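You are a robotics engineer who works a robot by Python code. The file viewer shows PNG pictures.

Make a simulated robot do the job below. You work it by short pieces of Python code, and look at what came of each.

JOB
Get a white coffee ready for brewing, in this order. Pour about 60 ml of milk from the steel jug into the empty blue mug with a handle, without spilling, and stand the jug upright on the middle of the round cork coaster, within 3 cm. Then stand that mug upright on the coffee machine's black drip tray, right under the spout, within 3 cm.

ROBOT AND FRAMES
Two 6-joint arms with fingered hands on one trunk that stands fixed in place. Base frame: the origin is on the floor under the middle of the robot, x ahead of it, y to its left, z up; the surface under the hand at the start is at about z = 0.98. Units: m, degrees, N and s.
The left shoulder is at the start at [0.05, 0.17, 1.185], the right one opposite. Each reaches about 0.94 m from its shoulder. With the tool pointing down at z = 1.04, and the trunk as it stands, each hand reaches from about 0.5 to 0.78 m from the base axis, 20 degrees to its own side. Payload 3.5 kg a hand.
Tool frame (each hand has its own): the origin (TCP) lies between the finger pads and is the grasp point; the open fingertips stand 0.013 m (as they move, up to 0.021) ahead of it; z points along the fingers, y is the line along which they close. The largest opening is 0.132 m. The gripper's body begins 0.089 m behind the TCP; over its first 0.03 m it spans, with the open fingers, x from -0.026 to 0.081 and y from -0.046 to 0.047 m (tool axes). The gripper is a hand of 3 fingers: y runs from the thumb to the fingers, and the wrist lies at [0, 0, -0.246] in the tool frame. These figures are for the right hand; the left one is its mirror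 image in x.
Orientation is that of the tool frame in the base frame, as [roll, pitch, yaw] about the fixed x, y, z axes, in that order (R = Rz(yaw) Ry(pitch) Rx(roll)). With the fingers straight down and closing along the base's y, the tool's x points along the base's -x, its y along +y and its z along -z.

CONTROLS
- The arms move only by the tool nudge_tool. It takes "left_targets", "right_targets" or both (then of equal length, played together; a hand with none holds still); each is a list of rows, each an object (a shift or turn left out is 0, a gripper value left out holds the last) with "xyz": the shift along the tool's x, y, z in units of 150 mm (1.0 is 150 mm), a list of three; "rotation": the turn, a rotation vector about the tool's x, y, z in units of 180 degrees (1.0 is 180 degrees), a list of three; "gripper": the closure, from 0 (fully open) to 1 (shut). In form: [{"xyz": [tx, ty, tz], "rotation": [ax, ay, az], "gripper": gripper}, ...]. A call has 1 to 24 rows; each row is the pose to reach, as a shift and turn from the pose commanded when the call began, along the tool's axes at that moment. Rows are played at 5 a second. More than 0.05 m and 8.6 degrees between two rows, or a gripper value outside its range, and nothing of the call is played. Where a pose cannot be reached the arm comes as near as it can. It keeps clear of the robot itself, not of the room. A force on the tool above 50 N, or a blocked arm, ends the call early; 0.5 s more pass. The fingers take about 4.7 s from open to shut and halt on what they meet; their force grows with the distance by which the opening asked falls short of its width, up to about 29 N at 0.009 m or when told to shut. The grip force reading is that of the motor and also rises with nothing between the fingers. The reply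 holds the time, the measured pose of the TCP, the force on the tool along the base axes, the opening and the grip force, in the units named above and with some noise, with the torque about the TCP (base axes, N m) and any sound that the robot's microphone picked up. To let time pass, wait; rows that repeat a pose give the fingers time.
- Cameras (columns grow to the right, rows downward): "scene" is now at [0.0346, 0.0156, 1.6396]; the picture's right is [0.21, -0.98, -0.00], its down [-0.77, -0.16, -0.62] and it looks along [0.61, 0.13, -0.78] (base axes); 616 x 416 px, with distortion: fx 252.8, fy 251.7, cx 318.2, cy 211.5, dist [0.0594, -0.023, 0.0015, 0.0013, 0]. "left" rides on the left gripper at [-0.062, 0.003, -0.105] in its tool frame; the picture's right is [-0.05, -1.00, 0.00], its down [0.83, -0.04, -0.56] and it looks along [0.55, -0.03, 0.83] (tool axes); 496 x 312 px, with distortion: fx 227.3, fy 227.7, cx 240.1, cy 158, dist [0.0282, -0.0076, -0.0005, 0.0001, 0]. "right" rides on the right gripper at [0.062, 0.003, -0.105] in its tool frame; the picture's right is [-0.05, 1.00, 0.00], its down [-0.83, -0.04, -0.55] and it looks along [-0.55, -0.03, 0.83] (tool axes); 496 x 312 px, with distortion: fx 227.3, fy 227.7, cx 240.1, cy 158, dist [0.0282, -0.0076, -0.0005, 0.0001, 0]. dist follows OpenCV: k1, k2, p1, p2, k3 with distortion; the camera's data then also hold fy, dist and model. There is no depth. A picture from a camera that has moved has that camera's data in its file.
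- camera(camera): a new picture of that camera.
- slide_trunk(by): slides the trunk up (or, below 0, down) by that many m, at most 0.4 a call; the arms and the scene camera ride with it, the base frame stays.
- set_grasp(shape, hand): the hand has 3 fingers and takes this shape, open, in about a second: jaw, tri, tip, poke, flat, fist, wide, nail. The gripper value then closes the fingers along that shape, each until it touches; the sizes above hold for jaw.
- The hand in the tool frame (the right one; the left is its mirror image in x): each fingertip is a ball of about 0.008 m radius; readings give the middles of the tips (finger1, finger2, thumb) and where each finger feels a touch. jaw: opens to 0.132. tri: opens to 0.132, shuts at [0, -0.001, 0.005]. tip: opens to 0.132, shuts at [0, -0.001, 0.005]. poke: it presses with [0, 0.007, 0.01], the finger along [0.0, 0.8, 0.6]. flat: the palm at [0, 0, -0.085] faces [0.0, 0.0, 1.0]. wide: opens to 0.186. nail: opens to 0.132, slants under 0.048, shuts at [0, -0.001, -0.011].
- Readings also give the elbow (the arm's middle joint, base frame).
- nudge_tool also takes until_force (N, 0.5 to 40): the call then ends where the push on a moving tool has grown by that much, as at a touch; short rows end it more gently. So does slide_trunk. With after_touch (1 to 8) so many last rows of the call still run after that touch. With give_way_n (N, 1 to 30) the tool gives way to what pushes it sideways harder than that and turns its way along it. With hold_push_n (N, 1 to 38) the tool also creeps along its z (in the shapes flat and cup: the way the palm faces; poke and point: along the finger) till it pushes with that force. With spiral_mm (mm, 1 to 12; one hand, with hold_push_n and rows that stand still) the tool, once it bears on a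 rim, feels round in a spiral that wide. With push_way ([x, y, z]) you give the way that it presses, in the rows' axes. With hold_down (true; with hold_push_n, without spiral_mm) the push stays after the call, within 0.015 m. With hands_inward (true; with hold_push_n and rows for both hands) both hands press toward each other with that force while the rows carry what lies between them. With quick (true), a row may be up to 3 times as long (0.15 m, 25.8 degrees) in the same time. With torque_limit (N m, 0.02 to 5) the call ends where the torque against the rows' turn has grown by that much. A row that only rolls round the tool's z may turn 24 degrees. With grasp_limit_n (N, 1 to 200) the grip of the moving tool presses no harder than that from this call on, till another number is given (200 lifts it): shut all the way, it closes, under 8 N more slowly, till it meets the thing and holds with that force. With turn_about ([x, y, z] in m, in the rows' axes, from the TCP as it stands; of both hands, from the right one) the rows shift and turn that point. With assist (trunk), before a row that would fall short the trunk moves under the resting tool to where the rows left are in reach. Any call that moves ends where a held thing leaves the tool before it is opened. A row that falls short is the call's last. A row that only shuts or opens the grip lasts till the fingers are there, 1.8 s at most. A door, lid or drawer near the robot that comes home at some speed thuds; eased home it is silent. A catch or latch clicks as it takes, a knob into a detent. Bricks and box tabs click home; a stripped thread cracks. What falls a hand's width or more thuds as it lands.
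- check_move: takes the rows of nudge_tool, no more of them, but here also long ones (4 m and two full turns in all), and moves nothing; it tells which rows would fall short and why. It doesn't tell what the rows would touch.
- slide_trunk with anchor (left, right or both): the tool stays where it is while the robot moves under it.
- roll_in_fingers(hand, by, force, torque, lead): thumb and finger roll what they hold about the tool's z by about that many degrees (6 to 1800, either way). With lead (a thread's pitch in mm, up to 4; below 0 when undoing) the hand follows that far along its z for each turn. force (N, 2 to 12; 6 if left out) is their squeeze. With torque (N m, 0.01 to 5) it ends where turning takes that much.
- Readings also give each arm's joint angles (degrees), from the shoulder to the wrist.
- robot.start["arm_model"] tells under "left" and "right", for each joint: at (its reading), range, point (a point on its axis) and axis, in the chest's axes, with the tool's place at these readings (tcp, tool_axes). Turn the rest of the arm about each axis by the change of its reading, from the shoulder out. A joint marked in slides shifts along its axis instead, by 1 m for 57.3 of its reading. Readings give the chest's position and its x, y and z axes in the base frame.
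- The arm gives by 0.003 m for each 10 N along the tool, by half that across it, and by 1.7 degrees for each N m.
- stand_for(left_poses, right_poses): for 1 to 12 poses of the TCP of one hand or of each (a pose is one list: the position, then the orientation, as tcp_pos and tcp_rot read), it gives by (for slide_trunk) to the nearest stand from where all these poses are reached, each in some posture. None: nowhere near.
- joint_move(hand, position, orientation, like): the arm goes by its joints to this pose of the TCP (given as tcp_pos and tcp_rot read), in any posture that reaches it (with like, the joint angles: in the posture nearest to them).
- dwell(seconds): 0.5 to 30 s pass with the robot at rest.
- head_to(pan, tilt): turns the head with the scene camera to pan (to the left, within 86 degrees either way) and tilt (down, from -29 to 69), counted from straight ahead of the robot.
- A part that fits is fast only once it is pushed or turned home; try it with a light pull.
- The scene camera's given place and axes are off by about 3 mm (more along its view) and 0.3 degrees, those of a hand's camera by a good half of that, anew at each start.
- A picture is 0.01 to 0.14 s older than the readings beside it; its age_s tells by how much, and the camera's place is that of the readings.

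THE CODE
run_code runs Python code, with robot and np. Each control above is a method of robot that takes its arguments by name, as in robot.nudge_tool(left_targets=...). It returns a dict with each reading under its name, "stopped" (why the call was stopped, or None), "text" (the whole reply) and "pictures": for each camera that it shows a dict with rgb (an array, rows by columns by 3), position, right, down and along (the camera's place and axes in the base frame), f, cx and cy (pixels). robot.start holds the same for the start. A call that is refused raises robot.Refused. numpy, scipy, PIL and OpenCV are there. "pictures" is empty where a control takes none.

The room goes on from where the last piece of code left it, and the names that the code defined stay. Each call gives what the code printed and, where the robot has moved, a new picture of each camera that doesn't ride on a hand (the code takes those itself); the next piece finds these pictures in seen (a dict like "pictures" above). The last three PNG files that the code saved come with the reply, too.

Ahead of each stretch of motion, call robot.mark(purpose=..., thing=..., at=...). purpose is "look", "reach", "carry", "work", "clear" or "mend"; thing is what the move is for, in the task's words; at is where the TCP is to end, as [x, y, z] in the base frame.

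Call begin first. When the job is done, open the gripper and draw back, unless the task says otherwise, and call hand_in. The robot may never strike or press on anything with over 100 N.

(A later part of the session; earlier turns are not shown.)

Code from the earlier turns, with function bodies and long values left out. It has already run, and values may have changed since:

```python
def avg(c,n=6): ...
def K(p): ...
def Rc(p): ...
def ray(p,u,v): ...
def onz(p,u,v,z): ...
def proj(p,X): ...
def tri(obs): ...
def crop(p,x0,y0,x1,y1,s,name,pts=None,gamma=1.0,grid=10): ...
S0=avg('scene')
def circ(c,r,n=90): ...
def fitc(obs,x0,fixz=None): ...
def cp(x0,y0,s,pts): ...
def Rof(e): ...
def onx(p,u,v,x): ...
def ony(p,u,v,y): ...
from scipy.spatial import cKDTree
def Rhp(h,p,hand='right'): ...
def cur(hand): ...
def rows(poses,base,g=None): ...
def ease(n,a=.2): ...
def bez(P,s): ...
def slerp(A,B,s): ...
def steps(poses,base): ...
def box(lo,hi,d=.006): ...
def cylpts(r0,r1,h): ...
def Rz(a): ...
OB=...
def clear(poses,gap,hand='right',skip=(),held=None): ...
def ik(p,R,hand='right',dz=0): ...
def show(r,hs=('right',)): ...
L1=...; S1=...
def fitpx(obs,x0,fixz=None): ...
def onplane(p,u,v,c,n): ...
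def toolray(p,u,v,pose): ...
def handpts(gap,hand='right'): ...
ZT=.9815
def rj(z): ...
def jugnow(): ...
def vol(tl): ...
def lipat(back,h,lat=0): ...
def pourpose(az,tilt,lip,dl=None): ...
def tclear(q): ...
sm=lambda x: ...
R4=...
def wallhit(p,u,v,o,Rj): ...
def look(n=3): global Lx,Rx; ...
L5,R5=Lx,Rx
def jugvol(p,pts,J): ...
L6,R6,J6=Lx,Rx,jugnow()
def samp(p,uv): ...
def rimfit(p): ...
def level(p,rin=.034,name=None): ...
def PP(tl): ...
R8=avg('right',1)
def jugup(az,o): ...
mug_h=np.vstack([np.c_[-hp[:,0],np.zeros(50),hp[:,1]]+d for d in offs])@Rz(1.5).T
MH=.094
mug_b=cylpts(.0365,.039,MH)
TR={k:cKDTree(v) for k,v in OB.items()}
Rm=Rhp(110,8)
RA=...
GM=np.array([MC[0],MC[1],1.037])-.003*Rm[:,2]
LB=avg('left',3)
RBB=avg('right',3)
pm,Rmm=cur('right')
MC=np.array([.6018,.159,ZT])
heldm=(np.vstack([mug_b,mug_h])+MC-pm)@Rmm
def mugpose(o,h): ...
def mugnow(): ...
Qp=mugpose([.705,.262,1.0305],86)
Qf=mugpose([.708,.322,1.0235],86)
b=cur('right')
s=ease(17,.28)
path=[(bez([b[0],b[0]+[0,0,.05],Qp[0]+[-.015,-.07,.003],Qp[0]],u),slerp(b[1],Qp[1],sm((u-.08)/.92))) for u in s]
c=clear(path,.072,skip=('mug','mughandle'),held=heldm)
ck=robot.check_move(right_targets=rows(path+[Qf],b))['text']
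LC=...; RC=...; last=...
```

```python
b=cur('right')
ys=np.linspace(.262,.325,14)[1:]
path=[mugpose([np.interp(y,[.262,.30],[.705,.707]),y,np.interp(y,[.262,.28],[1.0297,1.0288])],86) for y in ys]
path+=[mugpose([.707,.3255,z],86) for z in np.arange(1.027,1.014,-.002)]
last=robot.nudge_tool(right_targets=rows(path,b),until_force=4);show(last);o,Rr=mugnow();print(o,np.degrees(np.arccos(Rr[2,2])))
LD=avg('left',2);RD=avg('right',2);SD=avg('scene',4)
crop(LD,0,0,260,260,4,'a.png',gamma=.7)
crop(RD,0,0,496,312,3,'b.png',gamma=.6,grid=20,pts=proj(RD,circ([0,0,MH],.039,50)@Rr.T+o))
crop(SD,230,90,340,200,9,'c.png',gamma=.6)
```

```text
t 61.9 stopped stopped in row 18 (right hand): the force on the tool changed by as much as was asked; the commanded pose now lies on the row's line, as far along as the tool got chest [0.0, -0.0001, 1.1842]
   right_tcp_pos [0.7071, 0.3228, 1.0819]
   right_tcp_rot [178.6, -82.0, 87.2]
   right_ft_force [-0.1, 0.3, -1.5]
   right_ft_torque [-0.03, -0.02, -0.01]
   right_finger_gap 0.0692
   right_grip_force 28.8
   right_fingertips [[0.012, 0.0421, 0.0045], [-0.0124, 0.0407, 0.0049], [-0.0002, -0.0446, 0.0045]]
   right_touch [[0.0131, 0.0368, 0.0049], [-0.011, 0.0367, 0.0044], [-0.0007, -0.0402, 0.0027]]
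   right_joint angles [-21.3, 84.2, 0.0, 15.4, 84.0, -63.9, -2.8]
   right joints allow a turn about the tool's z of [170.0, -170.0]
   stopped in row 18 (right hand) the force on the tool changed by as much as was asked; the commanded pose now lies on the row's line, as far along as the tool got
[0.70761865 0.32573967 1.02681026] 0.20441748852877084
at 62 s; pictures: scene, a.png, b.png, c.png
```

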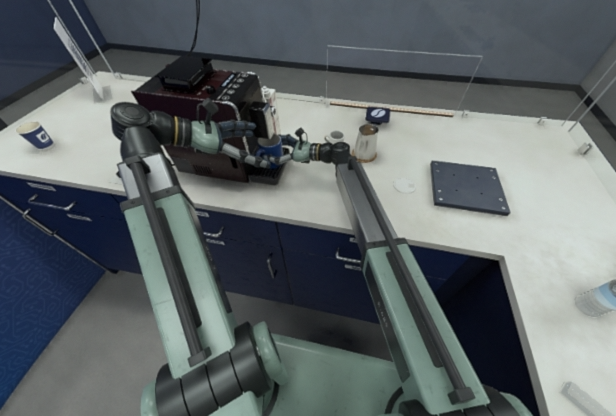

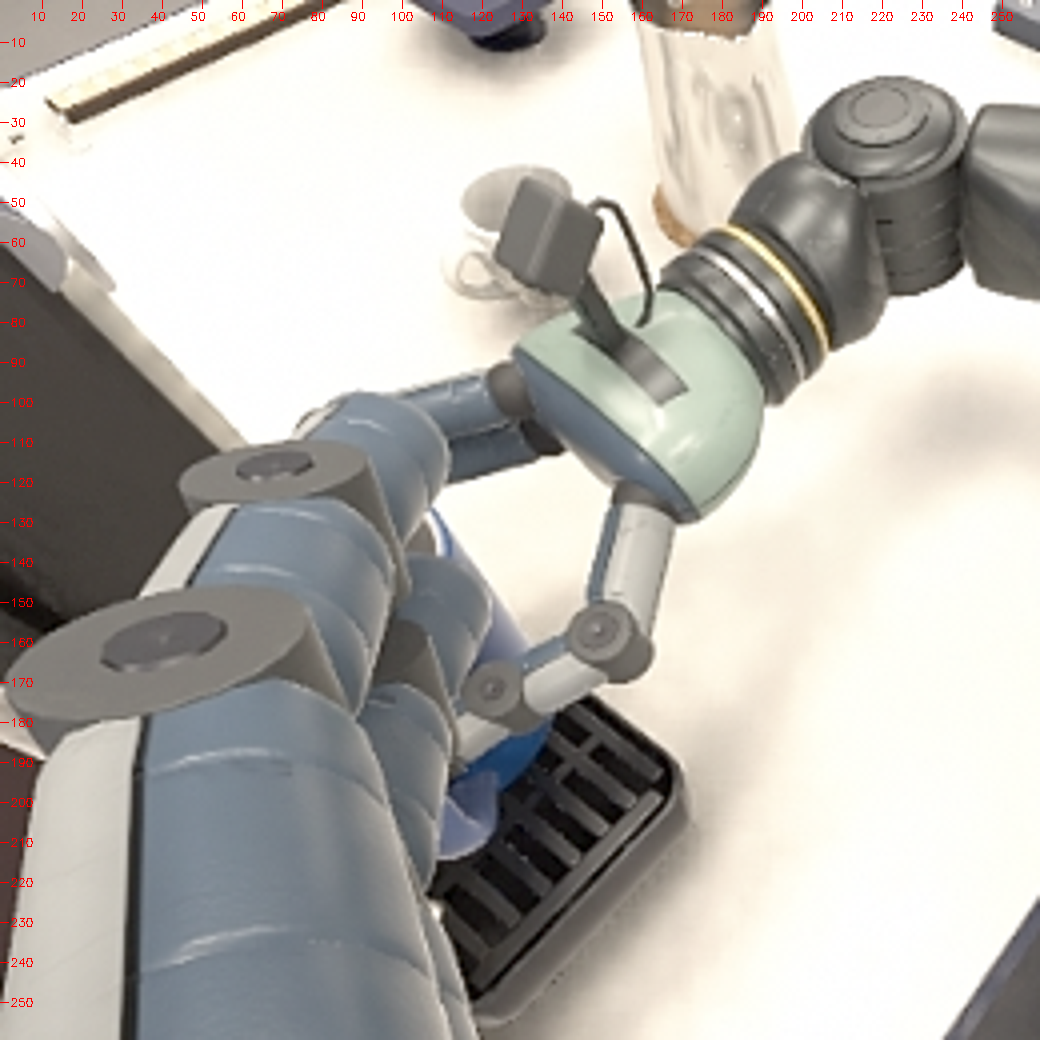

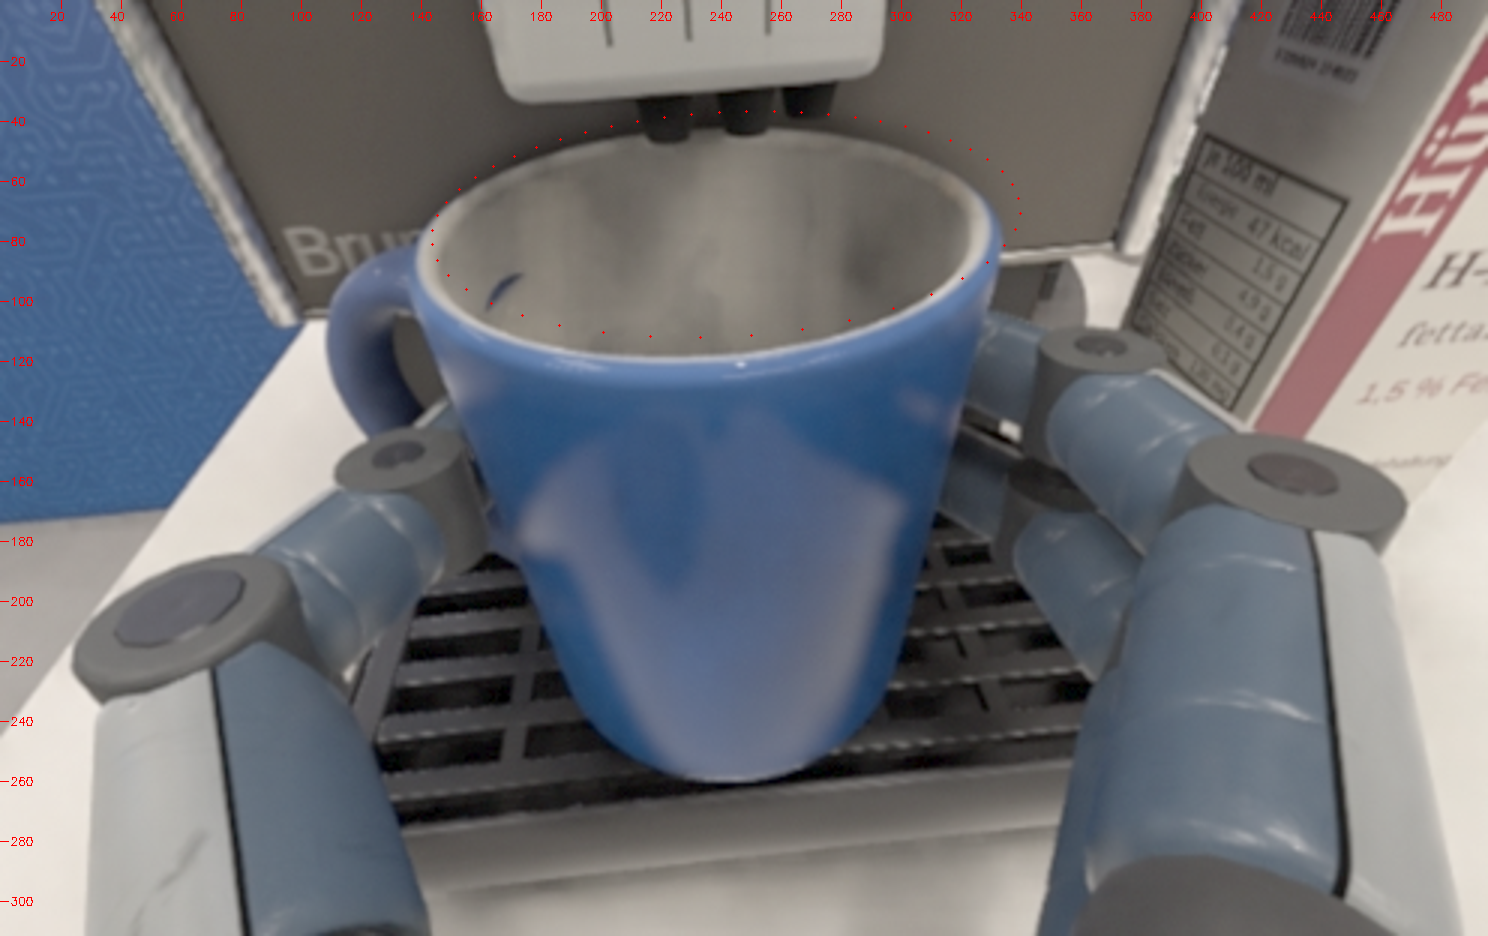

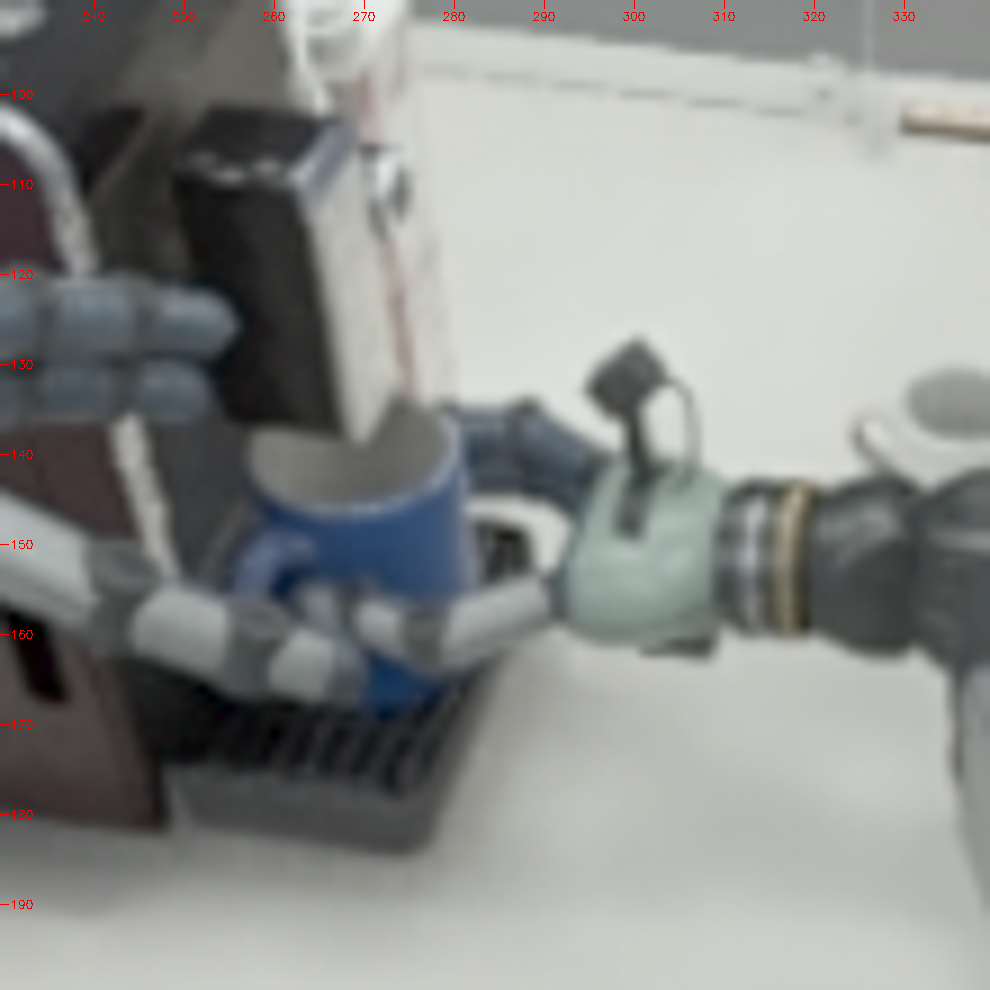

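```python
b=cur('right');z0=b[1][:,2];END=b[0]-.15*z0+[0,0,.02]
robot.mark(purpose='clear',thing='blue mug',at=END.tolist())
last=robot.nudge_tool(right_targets=[{'gripper':.27}]);print(last['right_finger_gap'],last['stopped'],last.get('right_touch'),[k for k in last if 'sound' in k or 'heard' in k])
if last['right_finger_gap']>.09 and not last.get('right_touch'):
    b=cur('right');s=ease(10,.3)
    path=[(bez([b[0],b[0]-.075*z0,END],u),b[1]) for u in s]
    last=robot.nudge_tool(right_targets=rows(path,b,np.interp(s,[0,.2,.8],[.27,.27,0])));show(last)
LE=avg('left',4);RE=avg('right',4);SE=avg('scene',6)
crop(LE,0,0,496,312,3,'a.png',gamma=1.4,grid=20)
crop(RE,0,0,496,312,3,'b.png',gamma=.8,grid=20,pts=proj(RE,np.vstack([circ([.707,.325,1.025],.035,40),circ([.707,.325,1.119],.039,40)])))
crop(SE,220,80,420,225,7,'c.png',gamma=.9)
```

```text
0.0962 None None []
t 65.9 stopped None chest [-0.0001, -0.0005, 1.1842]
   right_tcp_pos [0.6961, 0.1749, 1.1219]
   right_tcp_rot [178.7, -82.1, 87.2]
   right_ft_force [-0.1, 0.2, 0.5]
   right_ft_torque [-0.02, 0.02, 0.01]
   right_finger_gap 0.132
   right_grip_force 0.1
   right_fingertips [[0.0117, 0.075, 0.0046], [-0.012, 0.0742, 0.0052], [-0.0002, -0.0749, 0.0043]]
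   right_joint angles [-9.2, 87.5, 0.0, 12.4, 82.5, -76.3, -0.9]
   right joints allow a turn about the tool's z of [170.0, -170.0]
at 66 s; pictures: scene, a.png, b.png, c.png
```

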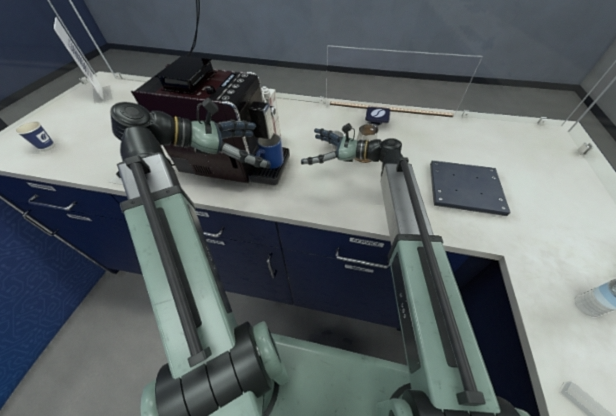

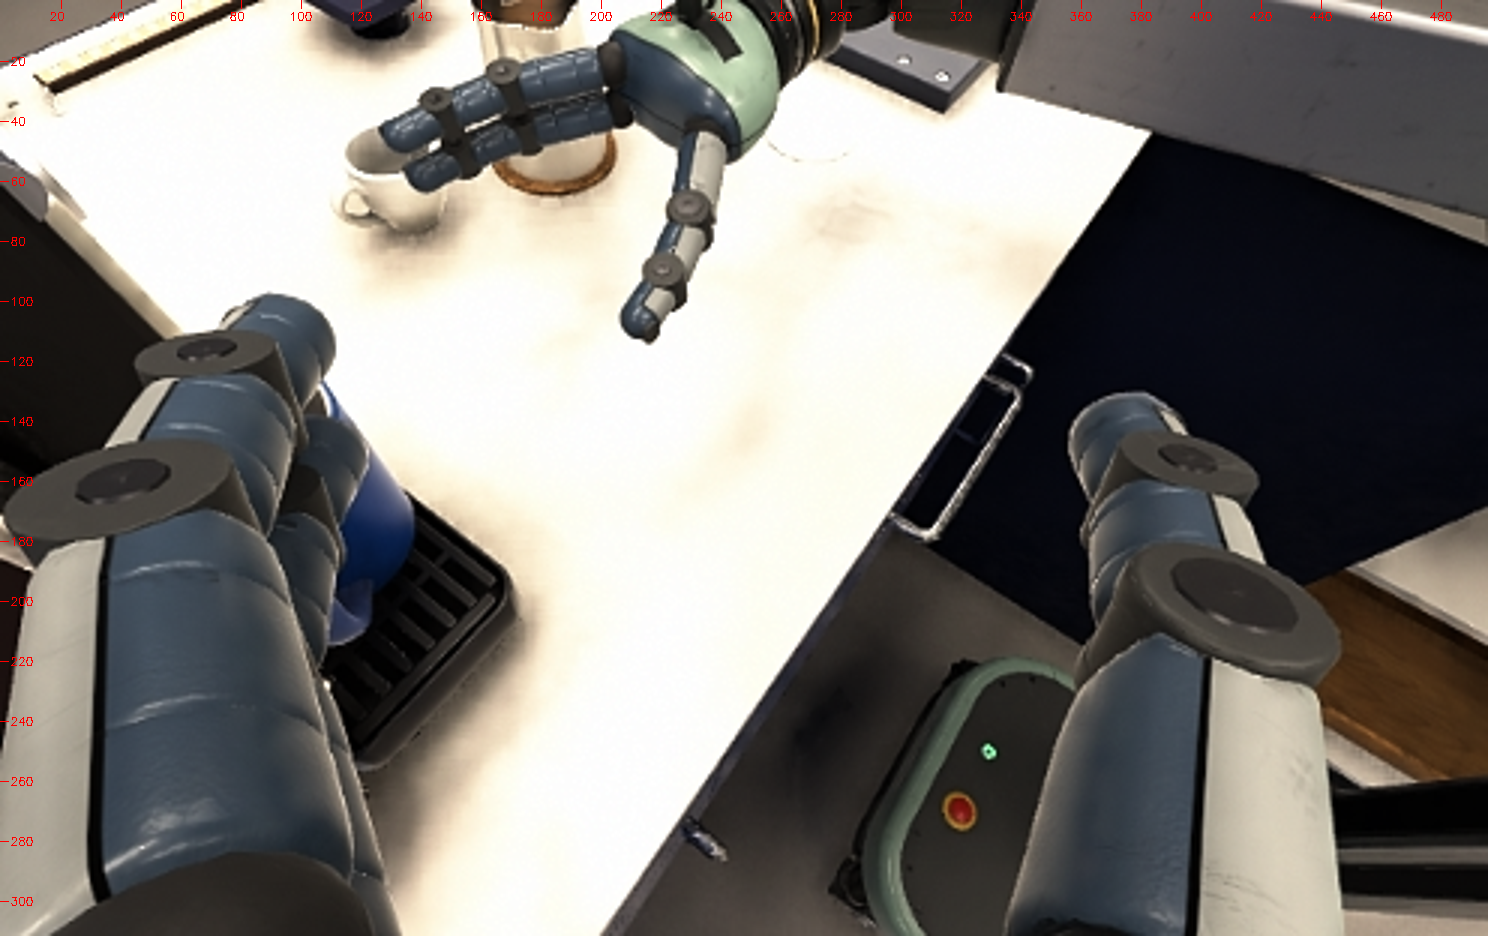

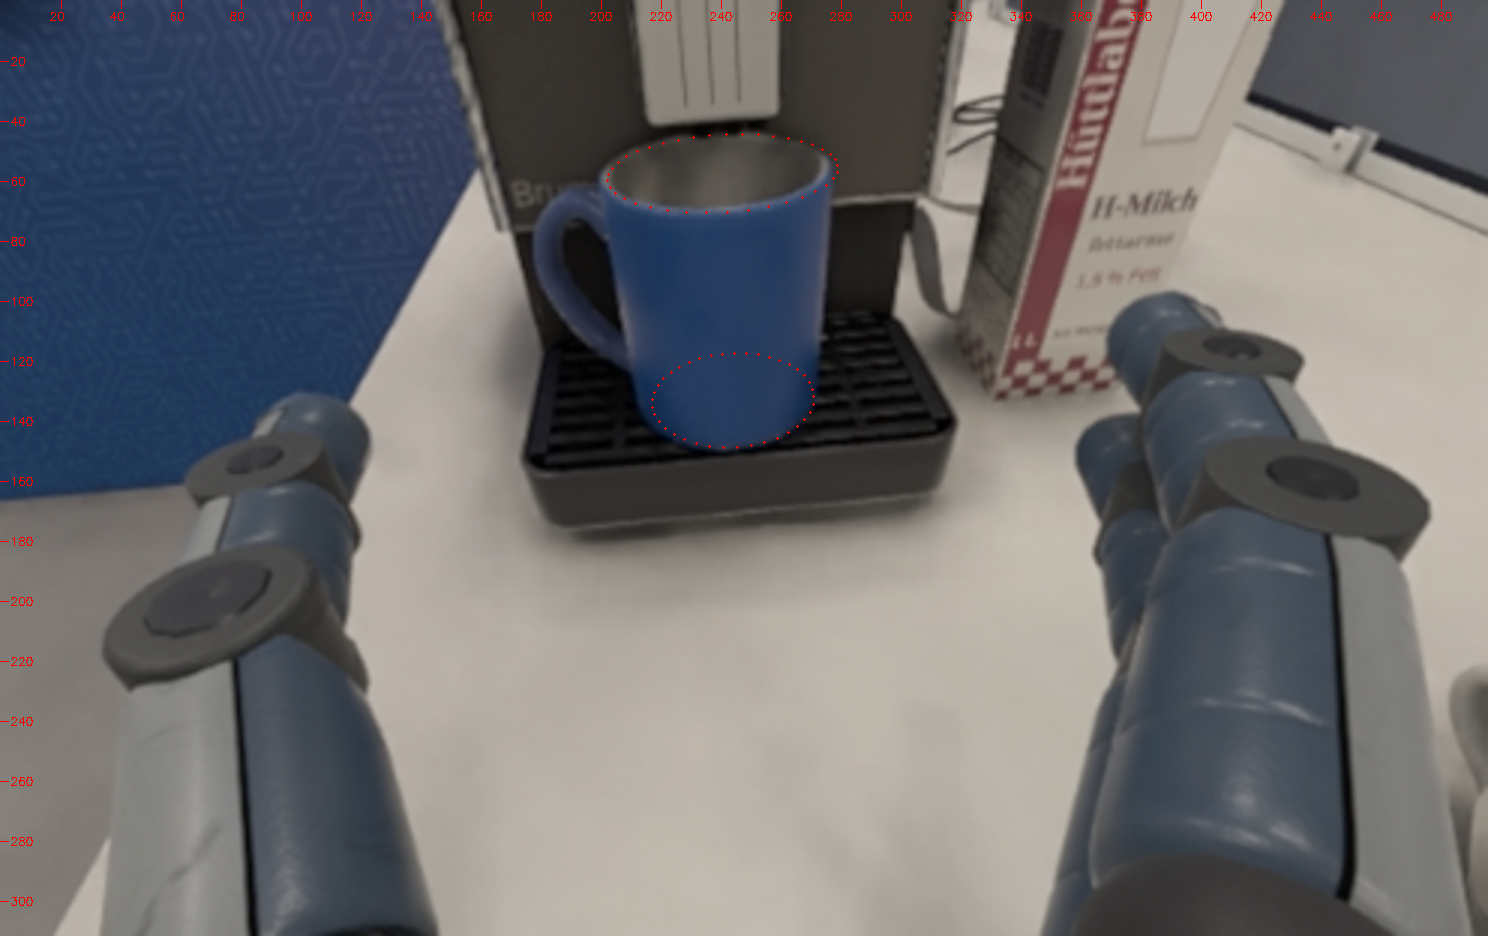

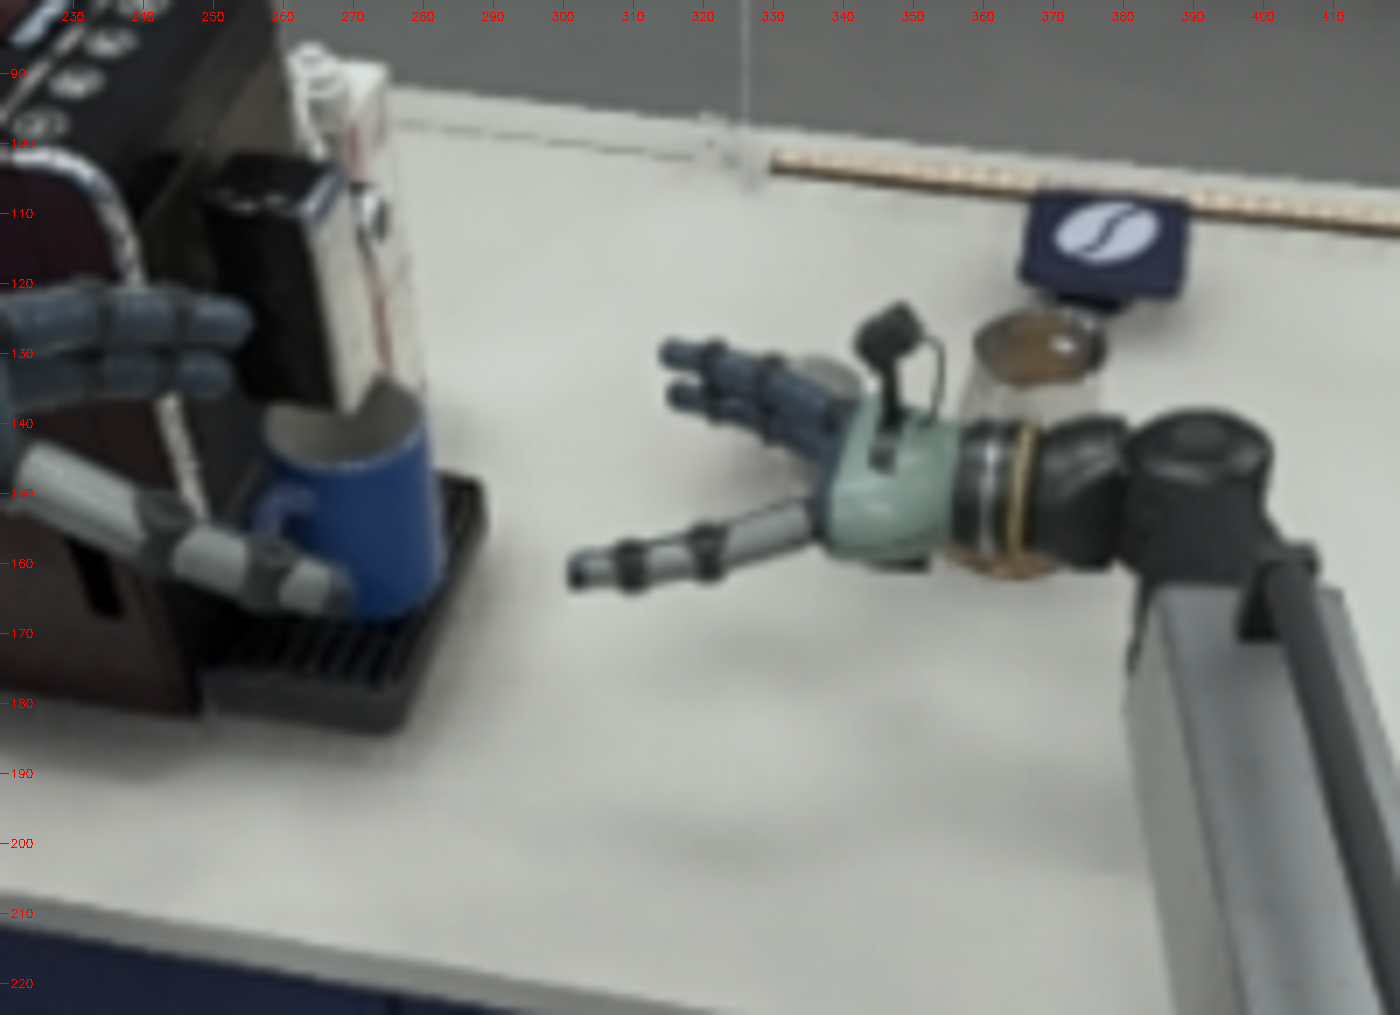

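Request:
hand_in()

```text
Handed in.
```

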